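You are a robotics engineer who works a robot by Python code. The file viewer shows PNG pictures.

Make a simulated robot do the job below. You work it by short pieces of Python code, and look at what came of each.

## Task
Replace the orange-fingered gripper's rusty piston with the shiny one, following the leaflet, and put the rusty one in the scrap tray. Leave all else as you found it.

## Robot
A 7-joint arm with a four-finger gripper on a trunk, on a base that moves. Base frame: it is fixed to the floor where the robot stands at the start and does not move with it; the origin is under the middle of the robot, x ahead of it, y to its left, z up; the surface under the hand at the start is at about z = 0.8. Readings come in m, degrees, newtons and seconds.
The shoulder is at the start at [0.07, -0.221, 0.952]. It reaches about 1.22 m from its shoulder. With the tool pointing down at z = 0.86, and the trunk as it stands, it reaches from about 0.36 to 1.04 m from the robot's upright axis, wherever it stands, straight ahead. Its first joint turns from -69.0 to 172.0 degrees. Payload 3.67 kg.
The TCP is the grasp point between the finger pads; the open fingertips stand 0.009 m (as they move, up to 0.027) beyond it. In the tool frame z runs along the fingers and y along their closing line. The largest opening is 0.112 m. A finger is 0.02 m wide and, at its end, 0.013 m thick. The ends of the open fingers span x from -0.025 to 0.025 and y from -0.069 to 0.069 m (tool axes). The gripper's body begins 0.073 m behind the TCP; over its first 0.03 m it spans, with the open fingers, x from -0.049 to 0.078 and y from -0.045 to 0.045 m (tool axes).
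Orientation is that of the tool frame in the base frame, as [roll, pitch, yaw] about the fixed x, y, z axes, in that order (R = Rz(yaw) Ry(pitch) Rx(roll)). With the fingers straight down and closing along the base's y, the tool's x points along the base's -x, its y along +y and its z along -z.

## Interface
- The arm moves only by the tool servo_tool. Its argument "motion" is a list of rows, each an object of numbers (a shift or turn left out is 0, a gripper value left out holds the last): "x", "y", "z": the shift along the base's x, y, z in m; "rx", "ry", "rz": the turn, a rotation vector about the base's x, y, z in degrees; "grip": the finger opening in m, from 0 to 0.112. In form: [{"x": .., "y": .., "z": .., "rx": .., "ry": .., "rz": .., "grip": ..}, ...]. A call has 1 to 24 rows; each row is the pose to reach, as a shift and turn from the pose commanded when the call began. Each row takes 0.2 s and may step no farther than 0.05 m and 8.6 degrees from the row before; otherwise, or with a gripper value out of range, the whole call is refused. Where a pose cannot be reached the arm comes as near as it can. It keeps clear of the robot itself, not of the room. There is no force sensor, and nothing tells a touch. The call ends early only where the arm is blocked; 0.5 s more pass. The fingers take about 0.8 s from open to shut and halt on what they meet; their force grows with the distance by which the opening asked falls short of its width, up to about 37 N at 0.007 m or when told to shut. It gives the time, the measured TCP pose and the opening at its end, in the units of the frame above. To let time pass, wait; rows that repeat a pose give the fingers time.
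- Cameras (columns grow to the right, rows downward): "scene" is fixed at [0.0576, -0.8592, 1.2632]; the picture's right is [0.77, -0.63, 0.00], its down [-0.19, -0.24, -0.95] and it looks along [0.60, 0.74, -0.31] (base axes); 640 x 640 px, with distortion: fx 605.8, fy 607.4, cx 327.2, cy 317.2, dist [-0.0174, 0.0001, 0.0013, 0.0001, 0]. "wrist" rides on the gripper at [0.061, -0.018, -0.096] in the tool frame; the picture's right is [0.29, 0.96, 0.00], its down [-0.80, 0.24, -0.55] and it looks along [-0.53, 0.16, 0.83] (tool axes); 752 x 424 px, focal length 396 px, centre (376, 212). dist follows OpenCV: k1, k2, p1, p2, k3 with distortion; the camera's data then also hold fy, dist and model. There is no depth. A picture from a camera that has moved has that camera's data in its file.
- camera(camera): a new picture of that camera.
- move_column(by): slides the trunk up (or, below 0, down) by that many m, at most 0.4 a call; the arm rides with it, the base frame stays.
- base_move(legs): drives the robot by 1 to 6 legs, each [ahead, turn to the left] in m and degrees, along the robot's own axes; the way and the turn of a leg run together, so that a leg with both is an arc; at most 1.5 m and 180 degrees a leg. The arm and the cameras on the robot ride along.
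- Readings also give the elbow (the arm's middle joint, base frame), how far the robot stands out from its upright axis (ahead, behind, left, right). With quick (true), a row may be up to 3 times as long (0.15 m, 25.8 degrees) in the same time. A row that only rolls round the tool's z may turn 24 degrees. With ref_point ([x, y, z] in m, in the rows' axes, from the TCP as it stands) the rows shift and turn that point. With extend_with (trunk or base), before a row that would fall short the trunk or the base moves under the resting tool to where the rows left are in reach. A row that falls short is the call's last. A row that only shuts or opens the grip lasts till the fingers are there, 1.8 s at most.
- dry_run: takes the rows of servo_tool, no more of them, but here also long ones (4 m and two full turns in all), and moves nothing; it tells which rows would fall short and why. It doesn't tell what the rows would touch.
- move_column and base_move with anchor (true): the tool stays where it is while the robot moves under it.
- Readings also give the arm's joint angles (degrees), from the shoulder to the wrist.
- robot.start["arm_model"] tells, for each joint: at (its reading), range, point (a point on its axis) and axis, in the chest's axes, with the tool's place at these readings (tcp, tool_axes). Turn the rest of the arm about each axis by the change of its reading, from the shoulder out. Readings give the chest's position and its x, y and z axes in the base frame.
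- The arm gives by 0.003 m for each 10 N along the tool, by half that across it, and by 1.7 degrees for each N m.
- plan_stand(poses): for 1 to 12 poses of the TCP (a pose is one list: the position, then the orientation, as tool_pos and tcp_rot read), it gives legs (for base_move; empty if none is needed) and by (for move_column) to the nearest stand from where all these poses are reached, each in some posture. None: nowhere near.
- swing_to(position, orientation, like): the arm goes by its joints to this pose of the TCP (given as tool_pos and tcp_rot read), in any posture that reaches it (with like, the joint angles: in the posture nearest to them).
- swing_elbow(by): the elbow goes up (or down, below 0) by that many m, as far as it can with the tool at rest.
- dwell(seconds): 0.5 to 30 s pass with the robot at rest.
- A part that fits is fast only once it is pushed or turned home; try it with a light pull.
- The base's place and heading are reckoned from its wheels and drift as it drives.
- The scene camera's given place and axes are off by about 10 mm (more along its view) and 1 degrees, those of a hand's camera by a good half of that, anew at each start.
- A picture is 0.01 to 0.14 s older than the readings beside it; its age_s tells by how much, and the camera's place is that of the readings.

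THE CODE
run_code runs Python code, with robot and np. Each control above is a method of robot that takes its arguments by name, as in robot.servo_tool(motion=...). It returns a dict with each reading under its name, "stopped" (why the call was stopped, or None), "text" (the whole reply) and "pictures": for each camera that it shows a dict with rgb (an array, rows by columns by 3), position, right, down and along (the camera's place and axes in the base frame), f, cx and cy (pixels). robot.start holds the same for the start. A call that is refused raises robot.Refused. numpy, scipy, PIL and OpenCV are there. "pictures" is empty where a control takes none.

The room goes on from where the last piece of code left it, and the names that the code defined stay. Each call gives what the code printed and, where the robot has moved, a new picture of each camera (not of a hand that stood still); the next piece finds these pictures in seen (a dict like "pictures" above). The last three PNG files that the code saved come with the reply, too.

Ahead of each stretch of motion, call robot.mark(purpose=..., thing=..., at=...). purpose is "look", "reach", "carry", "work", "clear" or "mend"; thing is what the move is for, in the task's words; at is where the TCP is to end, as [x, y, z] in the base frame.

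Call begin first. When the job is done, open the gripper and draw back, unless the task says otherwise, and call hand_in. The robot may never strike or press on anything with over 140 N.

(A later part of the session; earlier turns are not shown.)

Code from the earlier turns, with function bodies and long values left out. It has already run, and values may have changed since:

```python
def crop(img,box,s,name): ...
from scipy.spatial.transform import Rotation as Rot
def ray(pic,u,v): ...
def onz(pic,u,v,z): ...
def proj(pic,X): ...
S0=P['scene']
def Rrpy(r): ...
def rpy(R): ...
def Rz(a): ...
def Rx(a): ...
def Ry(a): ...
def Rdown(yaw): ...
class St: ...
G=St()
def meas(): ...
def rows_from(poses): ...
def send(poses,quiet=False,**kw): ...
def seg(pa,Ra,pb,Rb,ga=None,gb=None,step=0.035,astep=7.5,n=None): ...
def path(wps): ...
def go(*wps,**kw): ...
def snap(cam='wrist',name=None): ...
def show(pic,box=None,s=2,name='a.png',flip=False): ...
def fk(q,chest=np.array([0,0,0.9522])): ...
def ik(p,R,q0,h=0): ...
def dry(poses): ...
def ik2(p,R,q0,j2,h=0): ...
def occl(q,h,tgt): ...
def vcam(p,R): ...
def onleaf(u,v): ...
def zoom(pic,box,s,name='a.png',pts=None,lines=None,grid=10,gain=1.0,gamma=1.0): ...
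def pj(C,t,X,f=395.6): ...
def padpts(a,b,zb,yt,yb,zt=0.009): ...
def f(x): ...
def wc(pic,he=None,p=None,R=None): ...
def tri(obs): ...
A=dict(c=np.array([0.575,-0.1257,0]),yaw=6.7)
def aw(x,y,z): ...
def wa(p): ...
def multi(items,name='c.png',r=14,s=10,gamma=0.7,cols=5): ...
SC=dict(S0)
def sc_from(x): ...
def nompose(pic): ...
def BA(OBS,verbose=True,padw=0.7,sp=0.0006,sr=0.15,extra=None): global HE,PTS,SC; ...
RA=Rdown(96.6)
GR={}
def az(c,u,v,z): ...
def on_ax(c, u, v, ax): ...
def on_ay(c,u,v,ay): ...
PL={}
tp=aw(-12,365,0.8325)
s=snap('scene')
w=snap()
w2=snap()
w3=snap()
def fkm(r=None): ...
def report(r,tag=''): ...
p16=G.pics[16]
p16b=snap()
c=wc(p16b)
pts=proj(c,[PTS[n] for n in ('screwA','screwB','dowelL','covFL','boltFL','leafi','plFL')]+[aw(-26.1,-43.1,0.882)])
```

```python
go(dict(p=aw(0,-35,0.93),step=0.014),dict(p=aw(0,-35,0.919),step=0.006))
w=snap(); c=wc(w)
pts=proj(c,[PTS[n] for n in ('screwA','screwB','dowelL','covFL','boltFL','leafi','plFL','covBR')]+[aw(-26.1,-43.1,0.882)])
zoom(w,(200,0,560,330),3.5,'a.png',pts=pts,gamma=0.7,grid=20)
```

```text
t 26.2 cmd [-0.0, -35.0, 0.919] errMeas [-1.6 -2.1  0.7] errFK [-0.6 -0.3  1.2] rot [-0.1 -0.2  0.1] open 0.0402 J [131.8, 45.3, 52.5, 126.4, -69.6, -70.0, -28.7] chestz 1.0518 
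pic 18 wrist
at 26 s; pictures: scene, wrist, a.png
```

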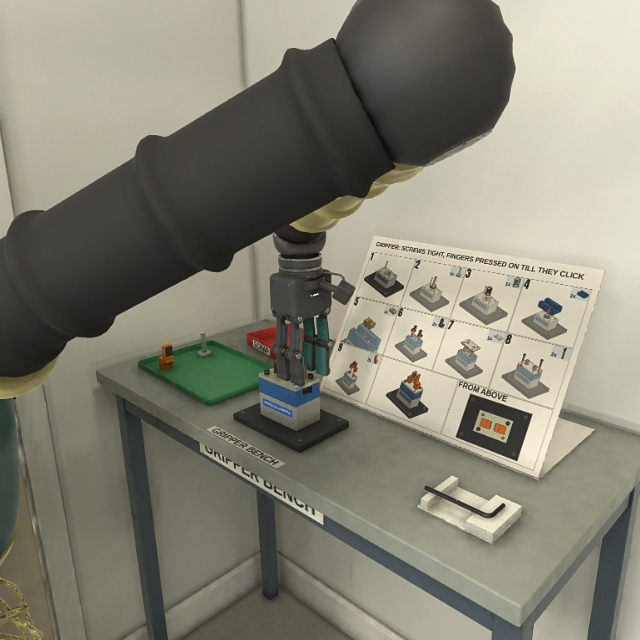

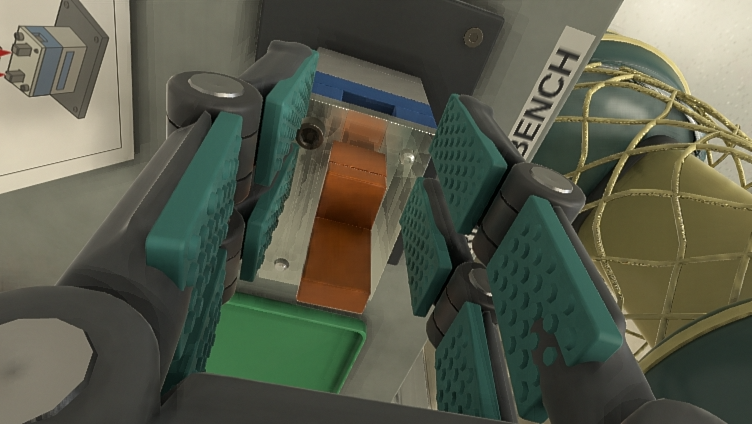

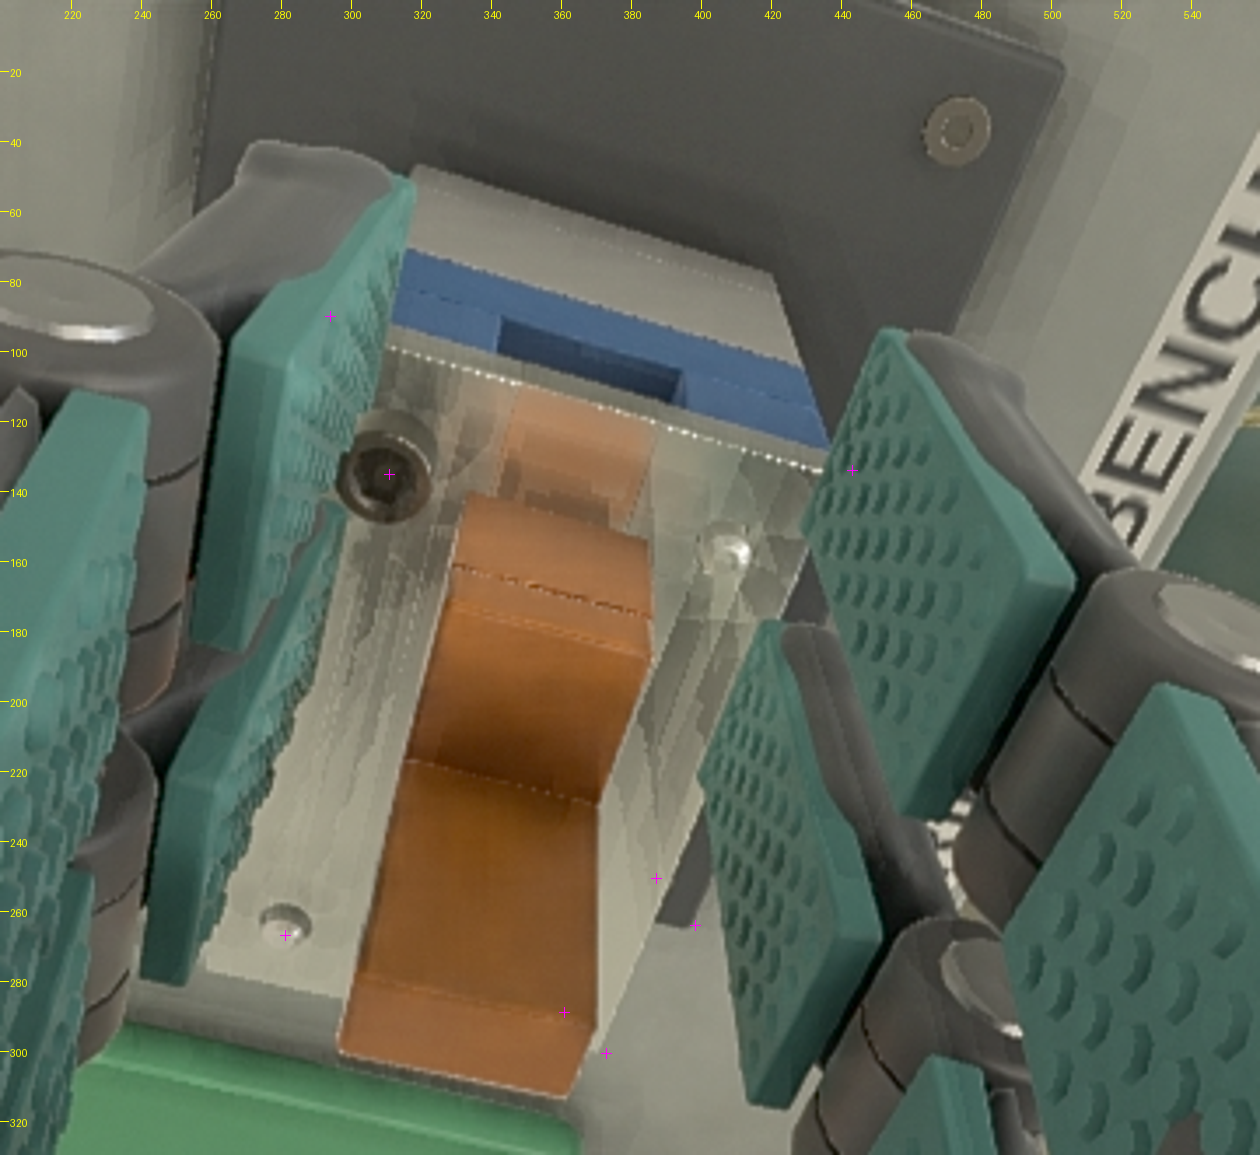

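```python
go(dict(g=0.0,n=1))
GR['oR']=(G.p.copy(),G.R.copy())
w=snap()
robot.mark(purpose='work',thing='right orange finger: pull off',at=aw(0,-35,0.953).tolist())
go(dict(p=aw(0,-35,0.931),step=0.003),dict(p=aw(0,-35,0.945),step=0.007))
w2=snap(); s=snap('scene')
show(w,None,1.5,'a.png'); show(w2,None,1.5,'b.png'); zoom(s,(230,280,360,420),7,'c.png',gamma=0.7)
```

```text
t 26.9 cmd [-0.0, -35.0, 0.919] errMeas [-1.5 -2.5  0.4] errFK [-0.8 -1.3  0.5] rot [-0.1 -0.2  0. ] open 0.0192 J [131.8, 45.4, 52.4, 126.4, -69.6, -70.0, -28.8] chestz 1.0518 
pic 19 wrist
 t 28.6 cmd [-0.0, -35.0, 0.945] errMeas [ 0.3 -1.   0.7] errFK [-0.3  0.4 -0.7] rot [-0.1 -0.2  0.1] open 0.0192 J [133.1, 45.6, 54.0, 125.7, -67.4, -72.1, -29.6] chestz 1.0542 
pic 20 wrist
pic 21 scene
at 29 s; pictures: scene, wrist, a.png, b.png, c.png
```

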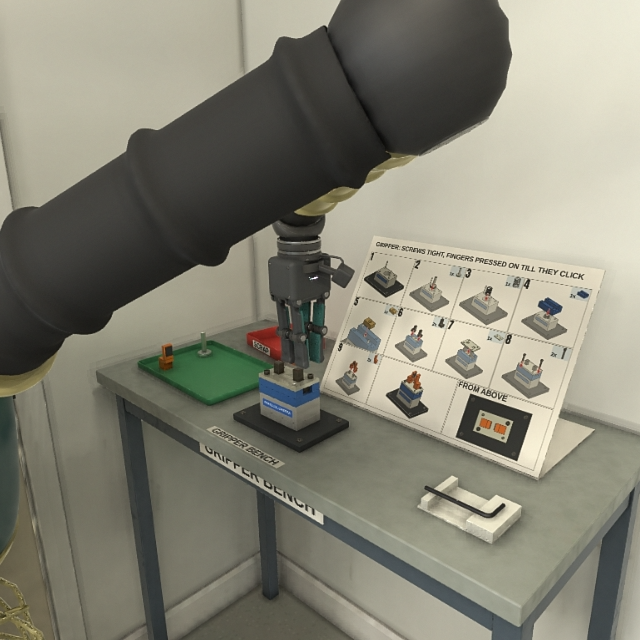

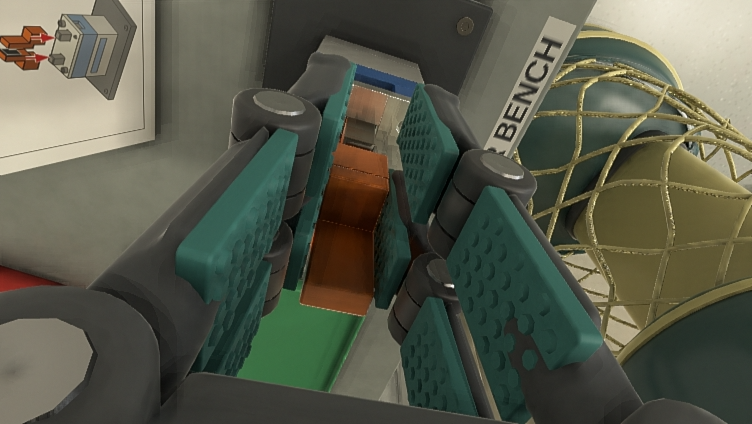

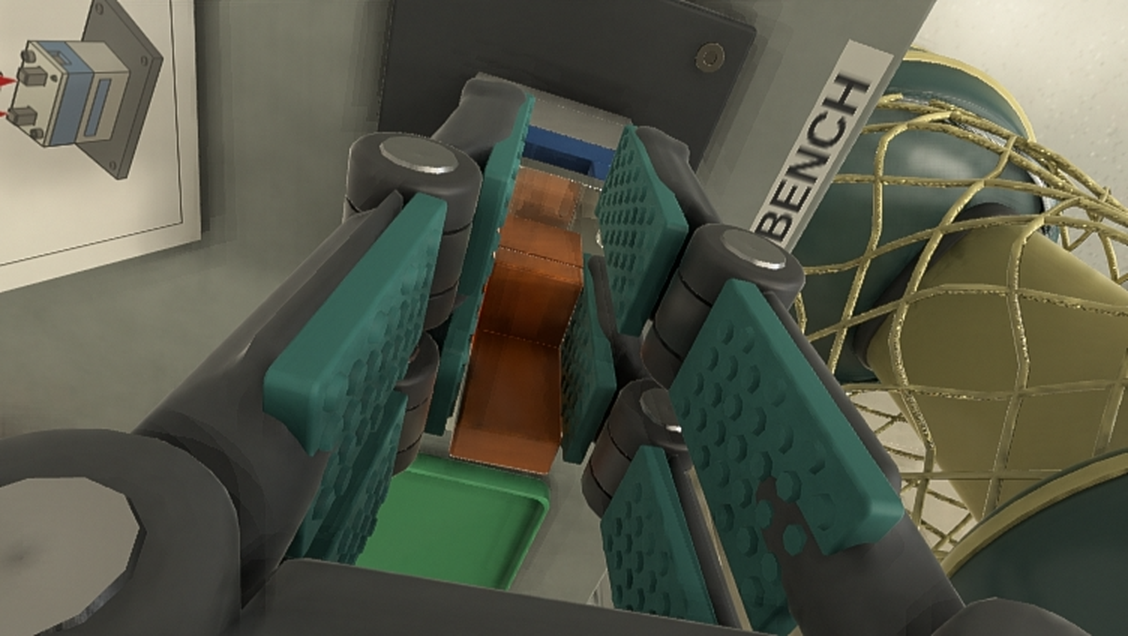

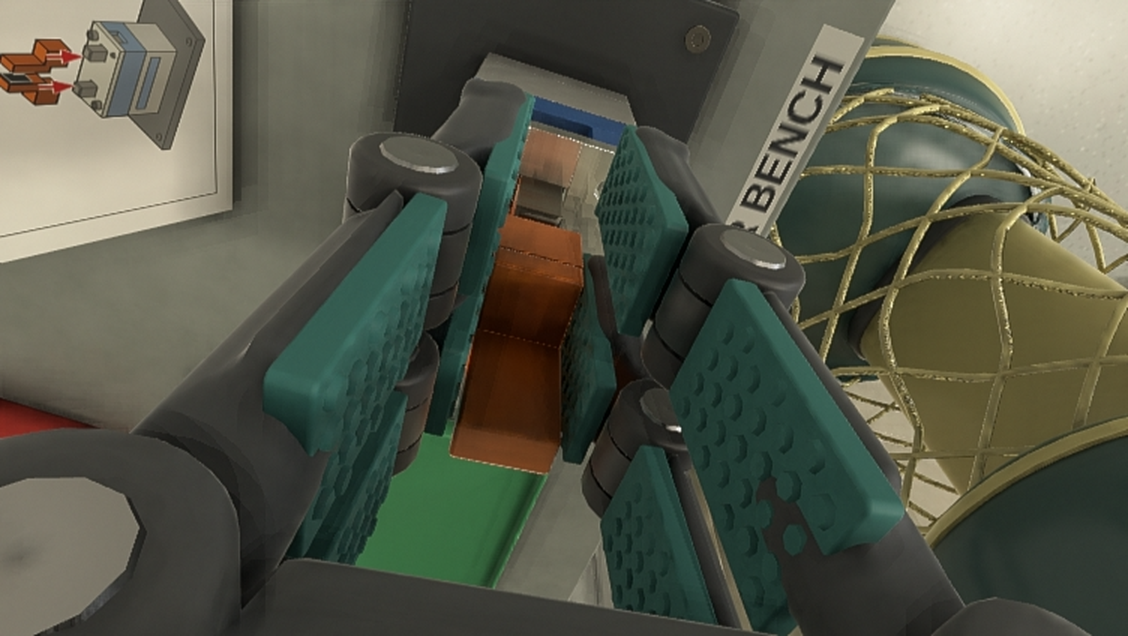

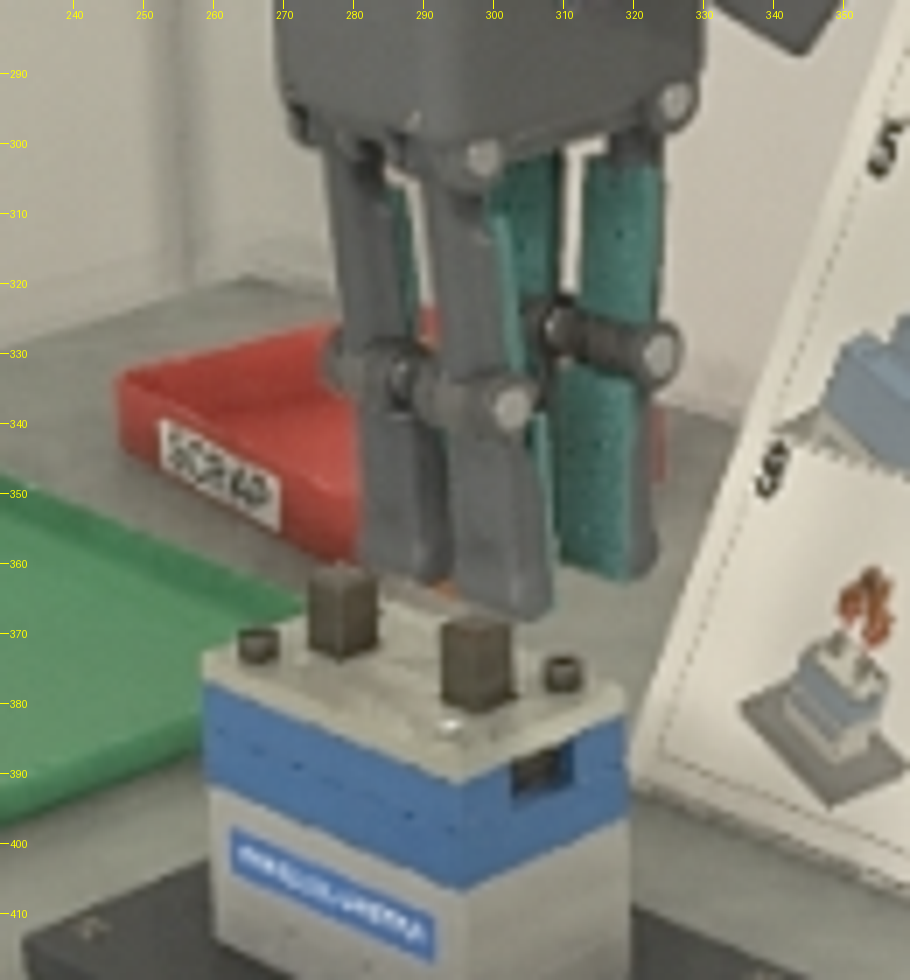

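```python
tp=aw(-12,288,0.8345)
robot.mark(purpose='carry',thing='right orange finger to the green tray',at=tp.tolist())
go(dict(p=aw(0,-20,0.957),step=0.02),dict(p=aw(-4,110,0.955),step=0.04),dict(p=aw(-12,260,0.90),step=0.04),dict(p=aw(-12,288,0.87),step=0.02),dict(p=aw(-12,288,0.843),step=0.012),dict(p=tp,step=0.003))
w=snap(); PL['oR']=(tp,RA)
robot.mark(purpose='clear',thing='right orange finger',at=aw(-12,288,0.90).tolist())
go(dict(g=0.036,n=1))
w2=snap()
show(w,None,1.5,'a.png'); show(w2,None,1.5,'b.png')
kp=[az(SC,425.5,487,0.82),az(SC,489,516.5,0.82),az(SC,504,505,0.82)]; print(kp)
```

```text
t 32.4 cmd [-12.0, 288.0, 0.8345] errMeas [-0.5  0.1  2.1] errFK [-0.2  0.4  2.4] rot [ 0.1 -0.   0.1] open 0.0192 J [122.2, 6.6, 60.5, 115.7, -67.4, -56.0, -3.1] chestz 1.0515 
pic 22 wrist
 t 33.1 cmd [-12.0, 288.0, 0.8345] errMeas [ 0.5 -0.6 -0.8] errFK [ 0.6 -0.4  0.3] rot [ 0.2 -0.1 -0. ] open 0.0357 J [122.1, 6.6, 60.3, 115.7, -67.6, -55.8, -3.0] chestz 1.0512 
pic 23 wrist
[array([ -29.9223, -289.5579,    0.82  ]), array([ -29.461 , -380.2889,    0.82  ]), array([   3.0646, -382.0905,    0.82  ])]
at 33 s; pictures: scene, wrist, a.png, b.png
```

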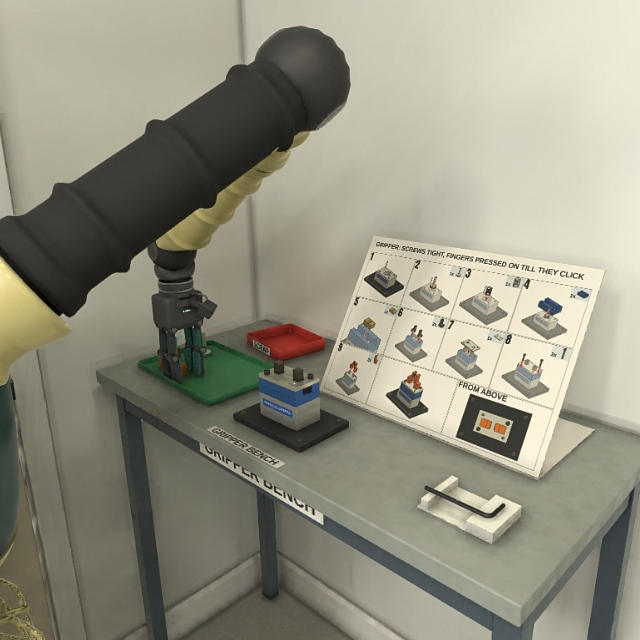

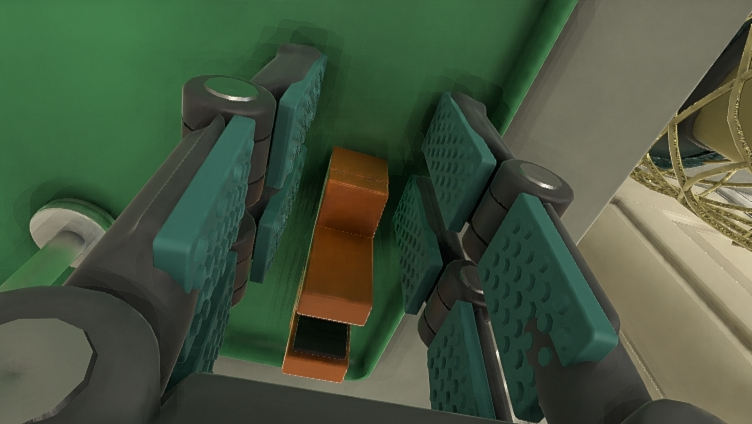

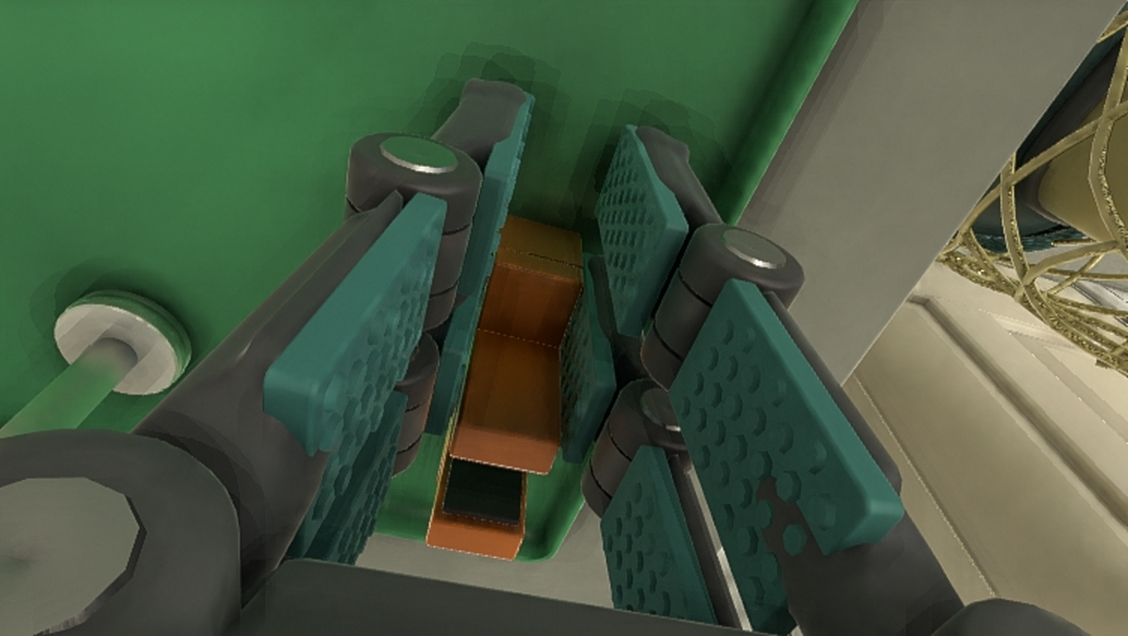

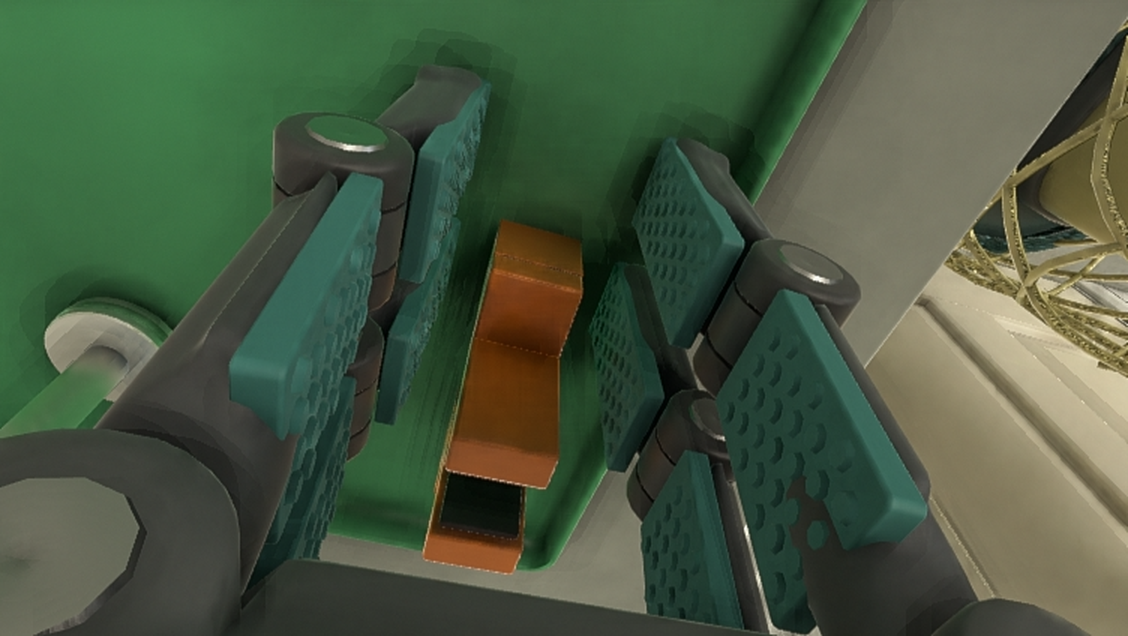

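```python
PL['oR']=(aw(-12,288,0.8365),RA); PL['oL']=(aw(-12,365,0.836),RA)
go(dict(p=aw(-12,288,0.89),step=0.02),quiet=True)
robot.mark(purpose='reach',thing='hex key',at=aw(-30,-345,0.86).tolist())
go(dict(p=aw(-8,200,0.93),step=0.04,g=0.08),dict(p=aw(0,10,0.93),step=0.045,g=0.10),dict(p=aw(0,-10,0.93),step=0.012))
w=snap()
go(dict(p=aw(-5,-120,0.93),step=0.04),dict(p=aw(-25,-320,0.90),step=0.045),dict(p=aw(-28,-355,0.88),step=0.015))
w2=snap()
zoom(w,(270,0,490,245),5,'a.png',gamma=0.7); show(w2,None,2,'b.png')
```

```text
t 36.8 cmd [-0.0, -10.0, 0.93] errMeas [-0.5 -0.  -3.3] errFK [-0.2  1.1 -3.2] rot [-0.1  0.2  0.1] open 0.0996 J [132.0, 42.1, 53.4, 125.9, -67.6, -69.1, -27.1] chestz 1.0528 
pic 24 wrist
 t 40.2 cmd [-28.0, -355.0, 0.88] errMeas [ 0.2  1.3 -0.4] errFK [-1.   3.3  0.8] rot [-0.1  0.2  0.1] open 0.0996 J [140.5, 78.2, 39.9, 118.0, -82.0, -85.8, -61.5] chestz 1.0528 
pic 25 wrist
at 40 s; pictures: scene, wrist, a.png, b.png
```

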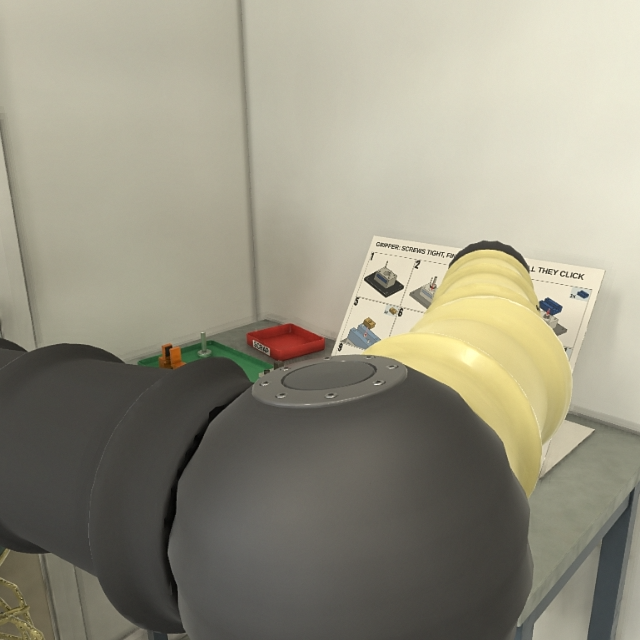

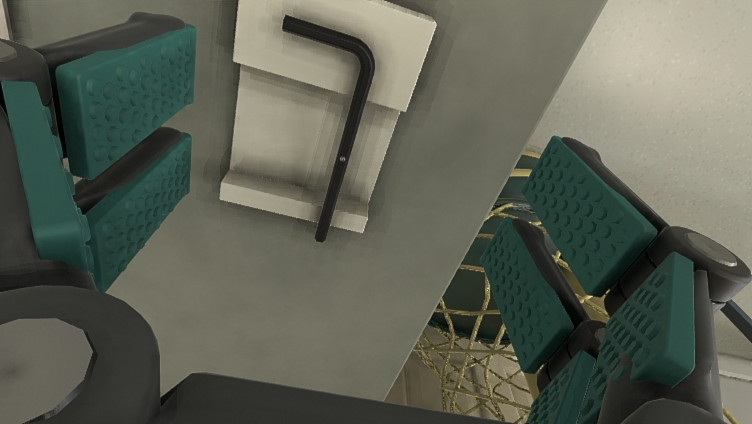

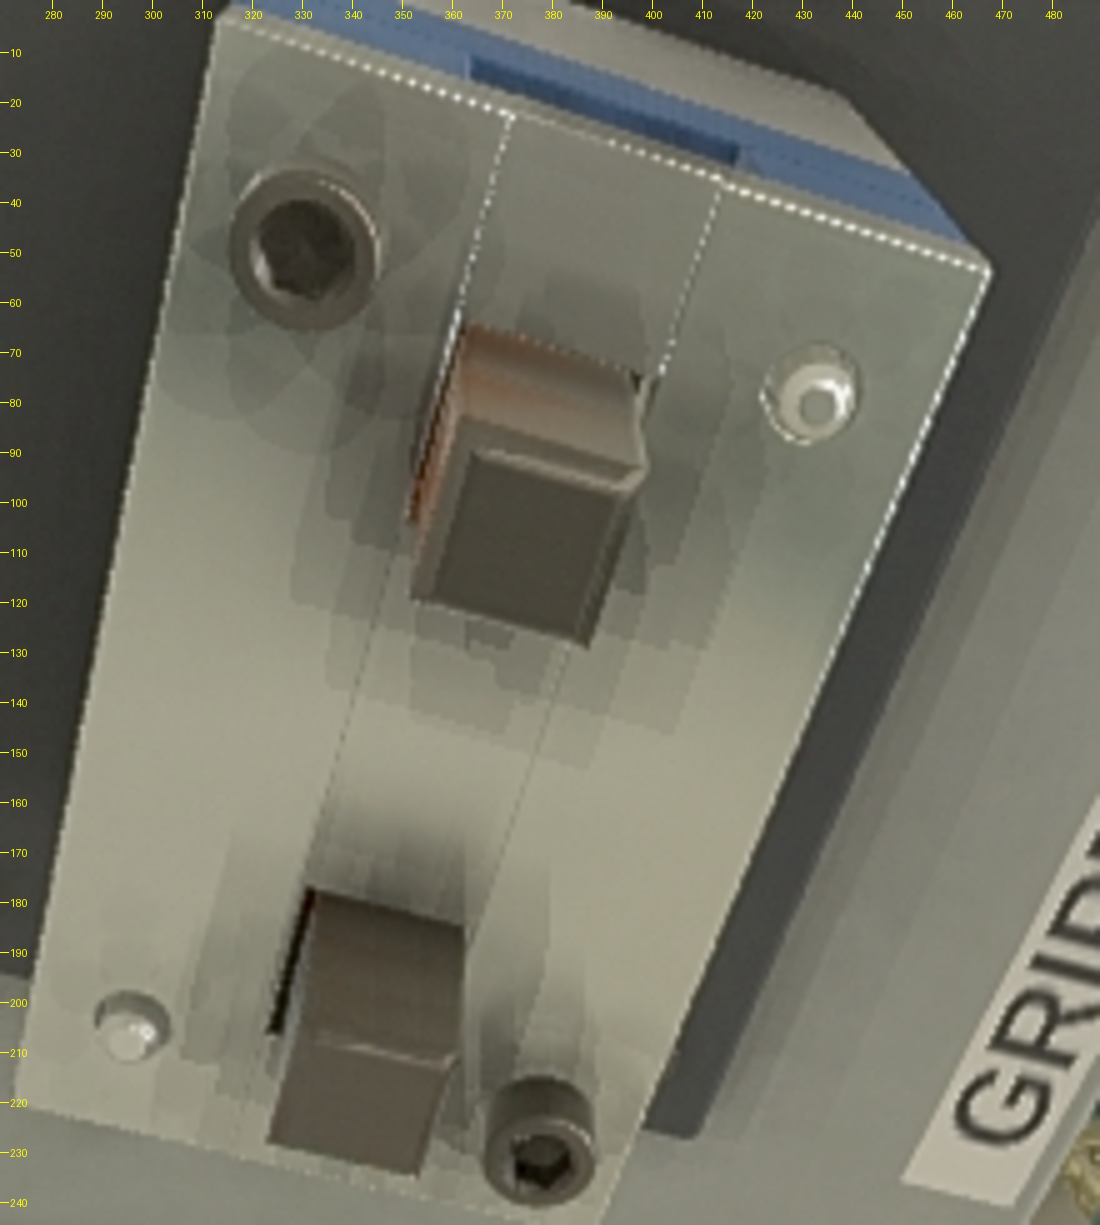

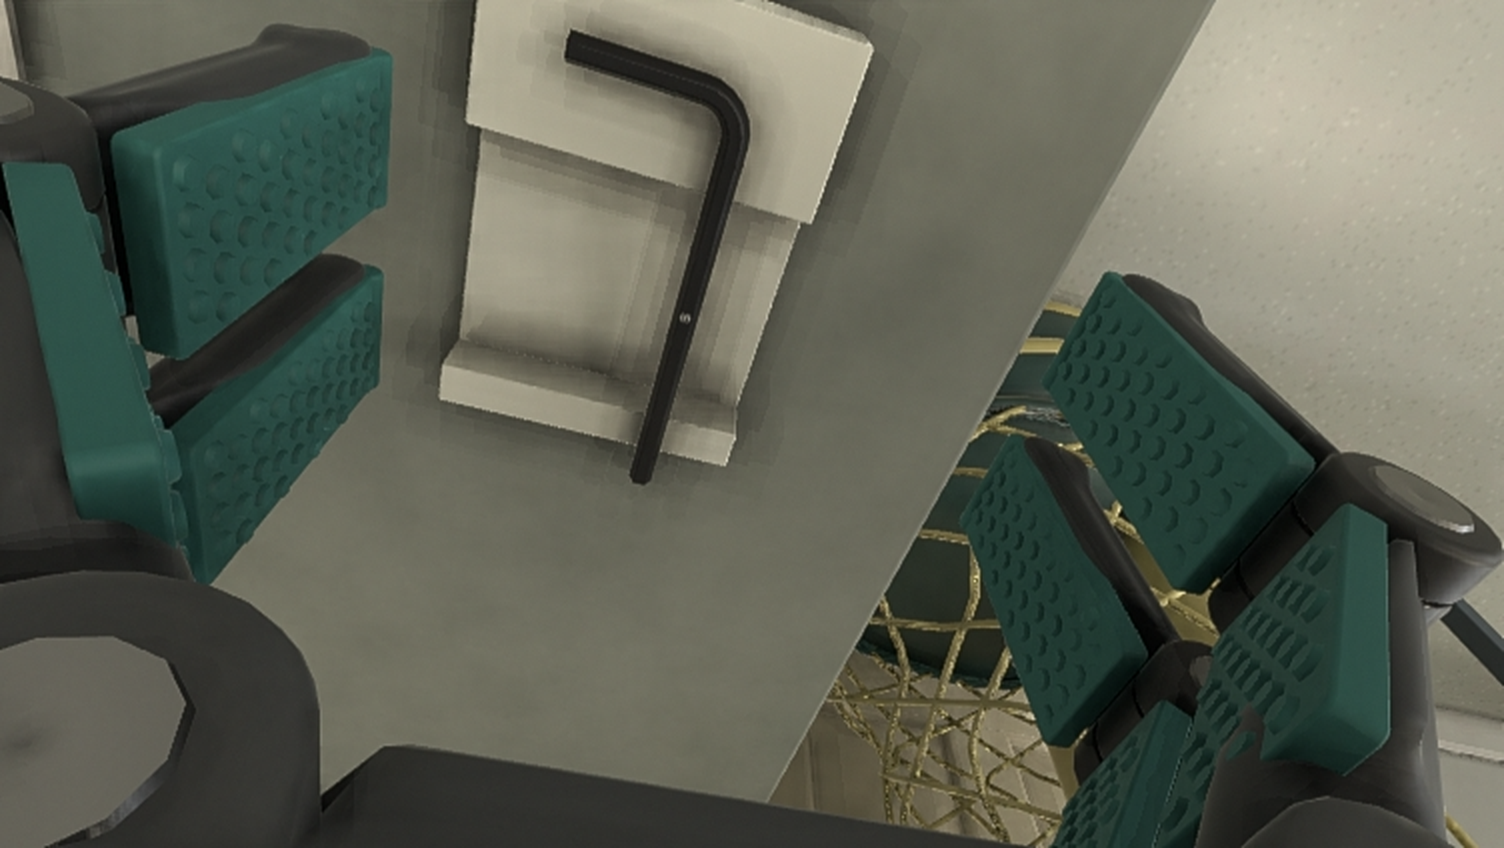

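```python
print(G.last['text'])
p25=G.pics[25]; p24=G.pics[24]
zoom(p25,(270,0,390,120),10,'a.png',gamma=0.45,gain=1.3)
zoom(p25,(210,100,420,250),6,'b.png',gamma=0.5,gain=1.1)
multi([(p24,(330.5,50.5)),(p24,(377.5,232)),(G.pics[17],(322.3,93.2)),(G.pics[17],(359.8,223.3)),(G.pics[4],(428.2,71.2)),(G.pics[18],(309,136))],r=18,s=13,gamma=0.5,cols=3)
```

```text
t: 40.2
tool_pos: [0.5862, -0.4806, 0.8796]
tcp_rot: [179.9, -0.1, -83.3]
opening: 0.0996
joint angles: [140.5, 78.2, 39.9, 118.0, -82.0, -85.8, -61.5]
elbow: [0.1734, -0.7251, 1.1337]
joints allow a turn about the tool's z of: [230.0, -110.0]
trunk travel left (down, up): [-0.5, 0.34]
robot x, y, heading: [-0.0003, 0.0007, 0.1]
stands out: [0.66, 0.28, 0.3, 0.816]
chest position: [0.0003, -0.0003, 1.0528]
chest axes: [[1.0, 0.0, -0.0002], [0.0, 1.0, 0.0008], [0.0002, -0.0008, 1.0]]
at 40 s; pictures: a.png, b.png, c.png
```

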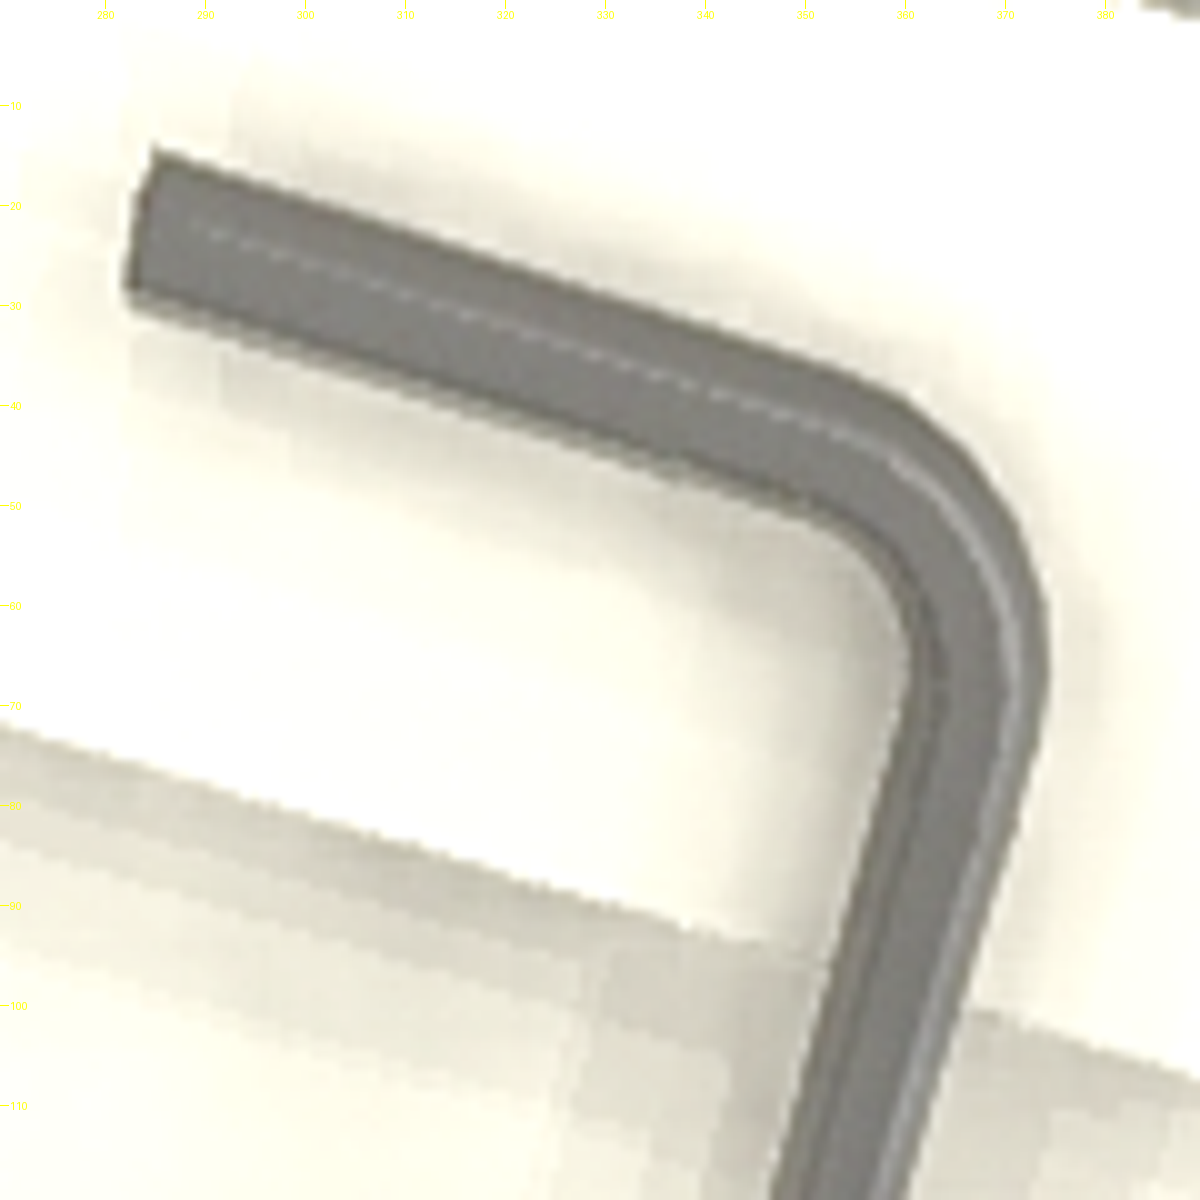

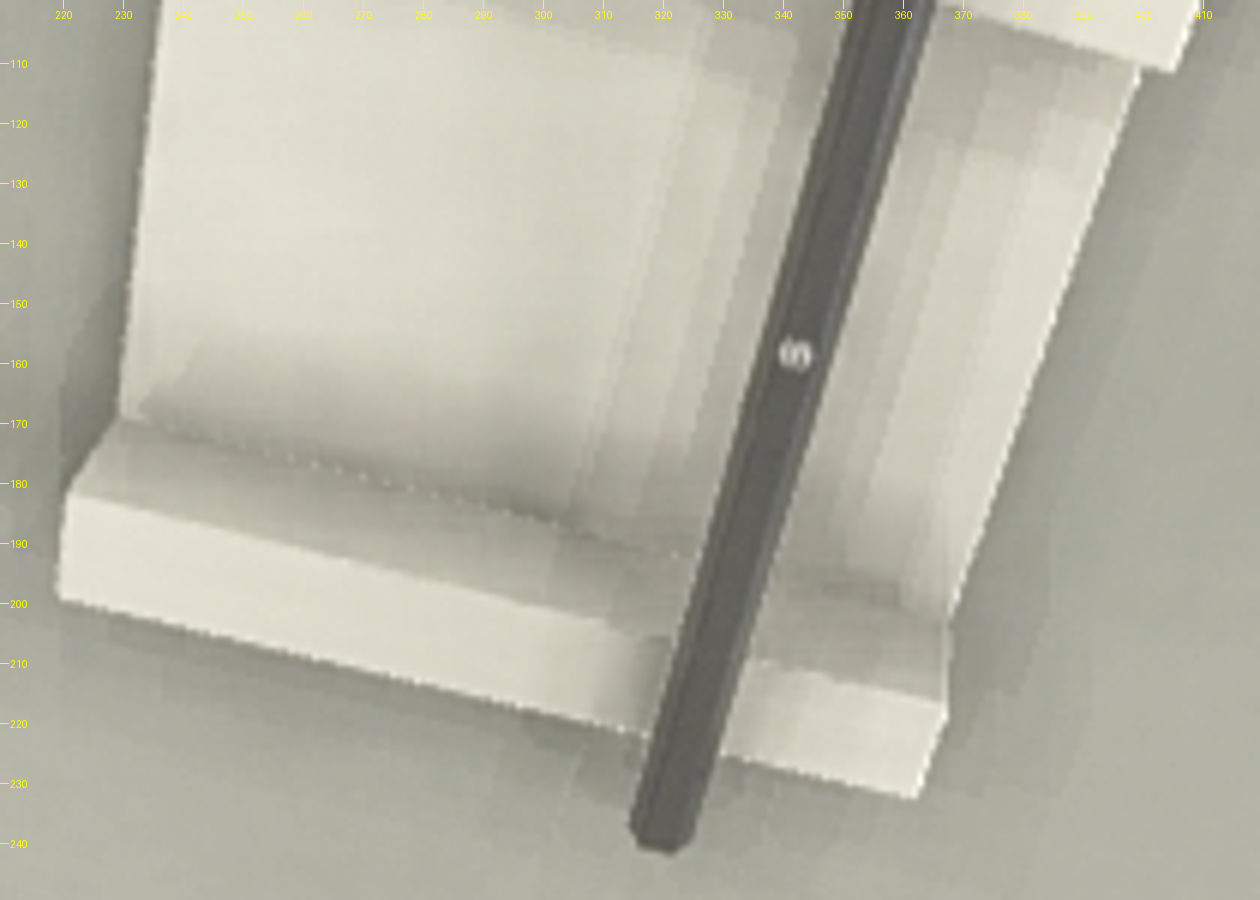

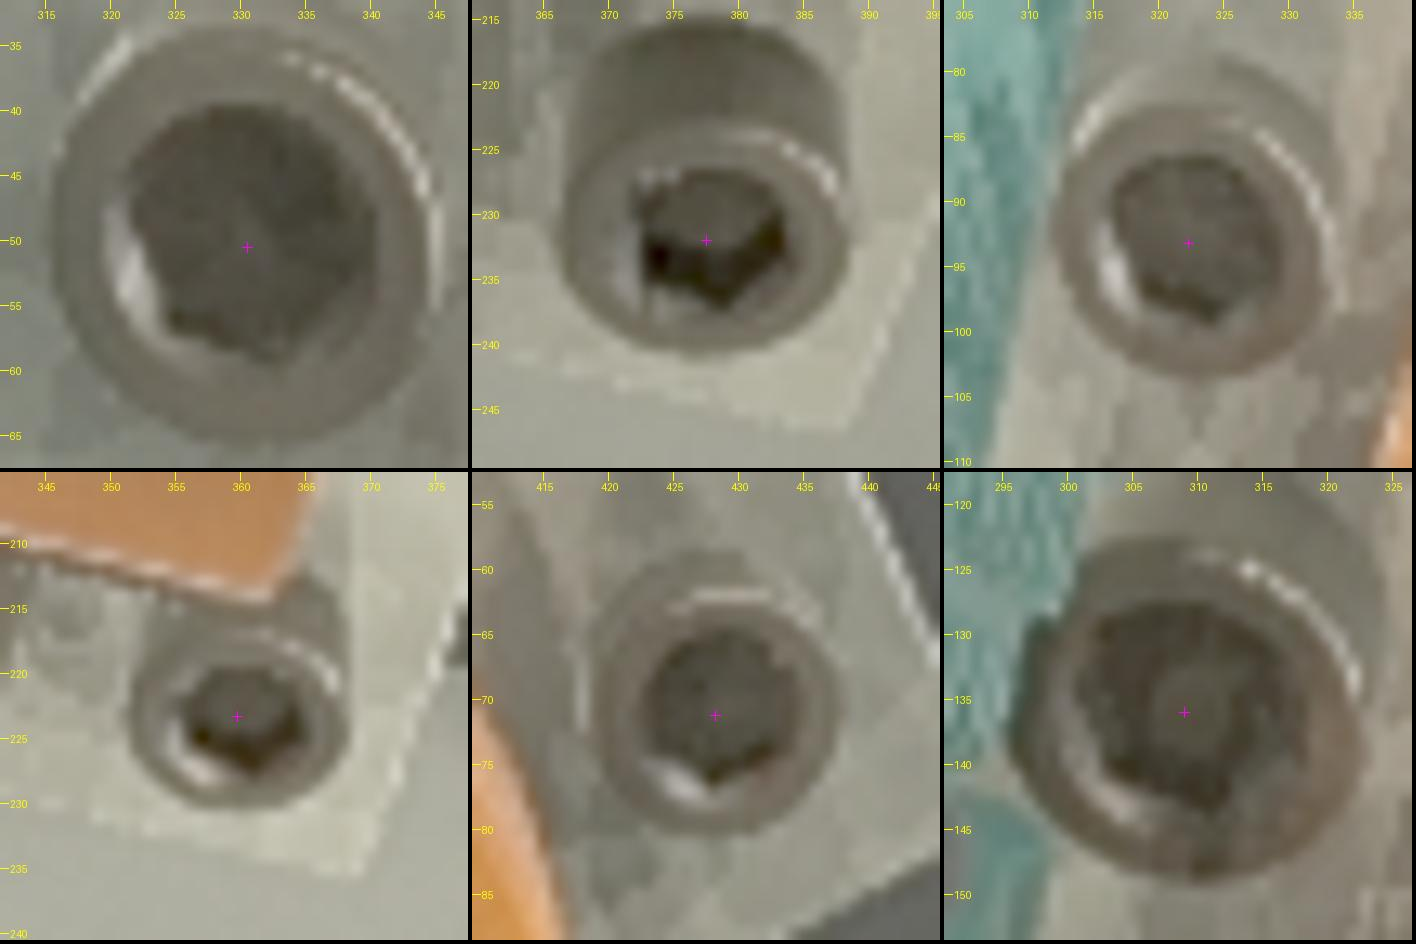

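```python
zoom(S0,(410,468,530,550),11,'a.png',gamma=0.9)
zoom(p25,(210,0,450,250),5,'b.png',grid=10)
def fused(r,camp=None):
    a,b=fkm(r); p=np.array(r['tool_pos']); R=Rrpy(r['tcp_rot'])
    rv=Rot.from_matrix(R@b.T).as_rotvec()
    return 0.5*(a+p),Rot.from_rotvec(rv*0.5).as_matrix()@b
print(fused(G.last)[0],p25['position']-p25['tR']@np.array([0.0595,-0.0195,-0.096]),G.p)
```

```text
[ 0.5855 -0.4797  0.8802] [ 0.5852 -0.4824  0.88  ] [ 0.5862 -0.4819  0.88  ]
at 40 s; pictures: a.png, b.png
```

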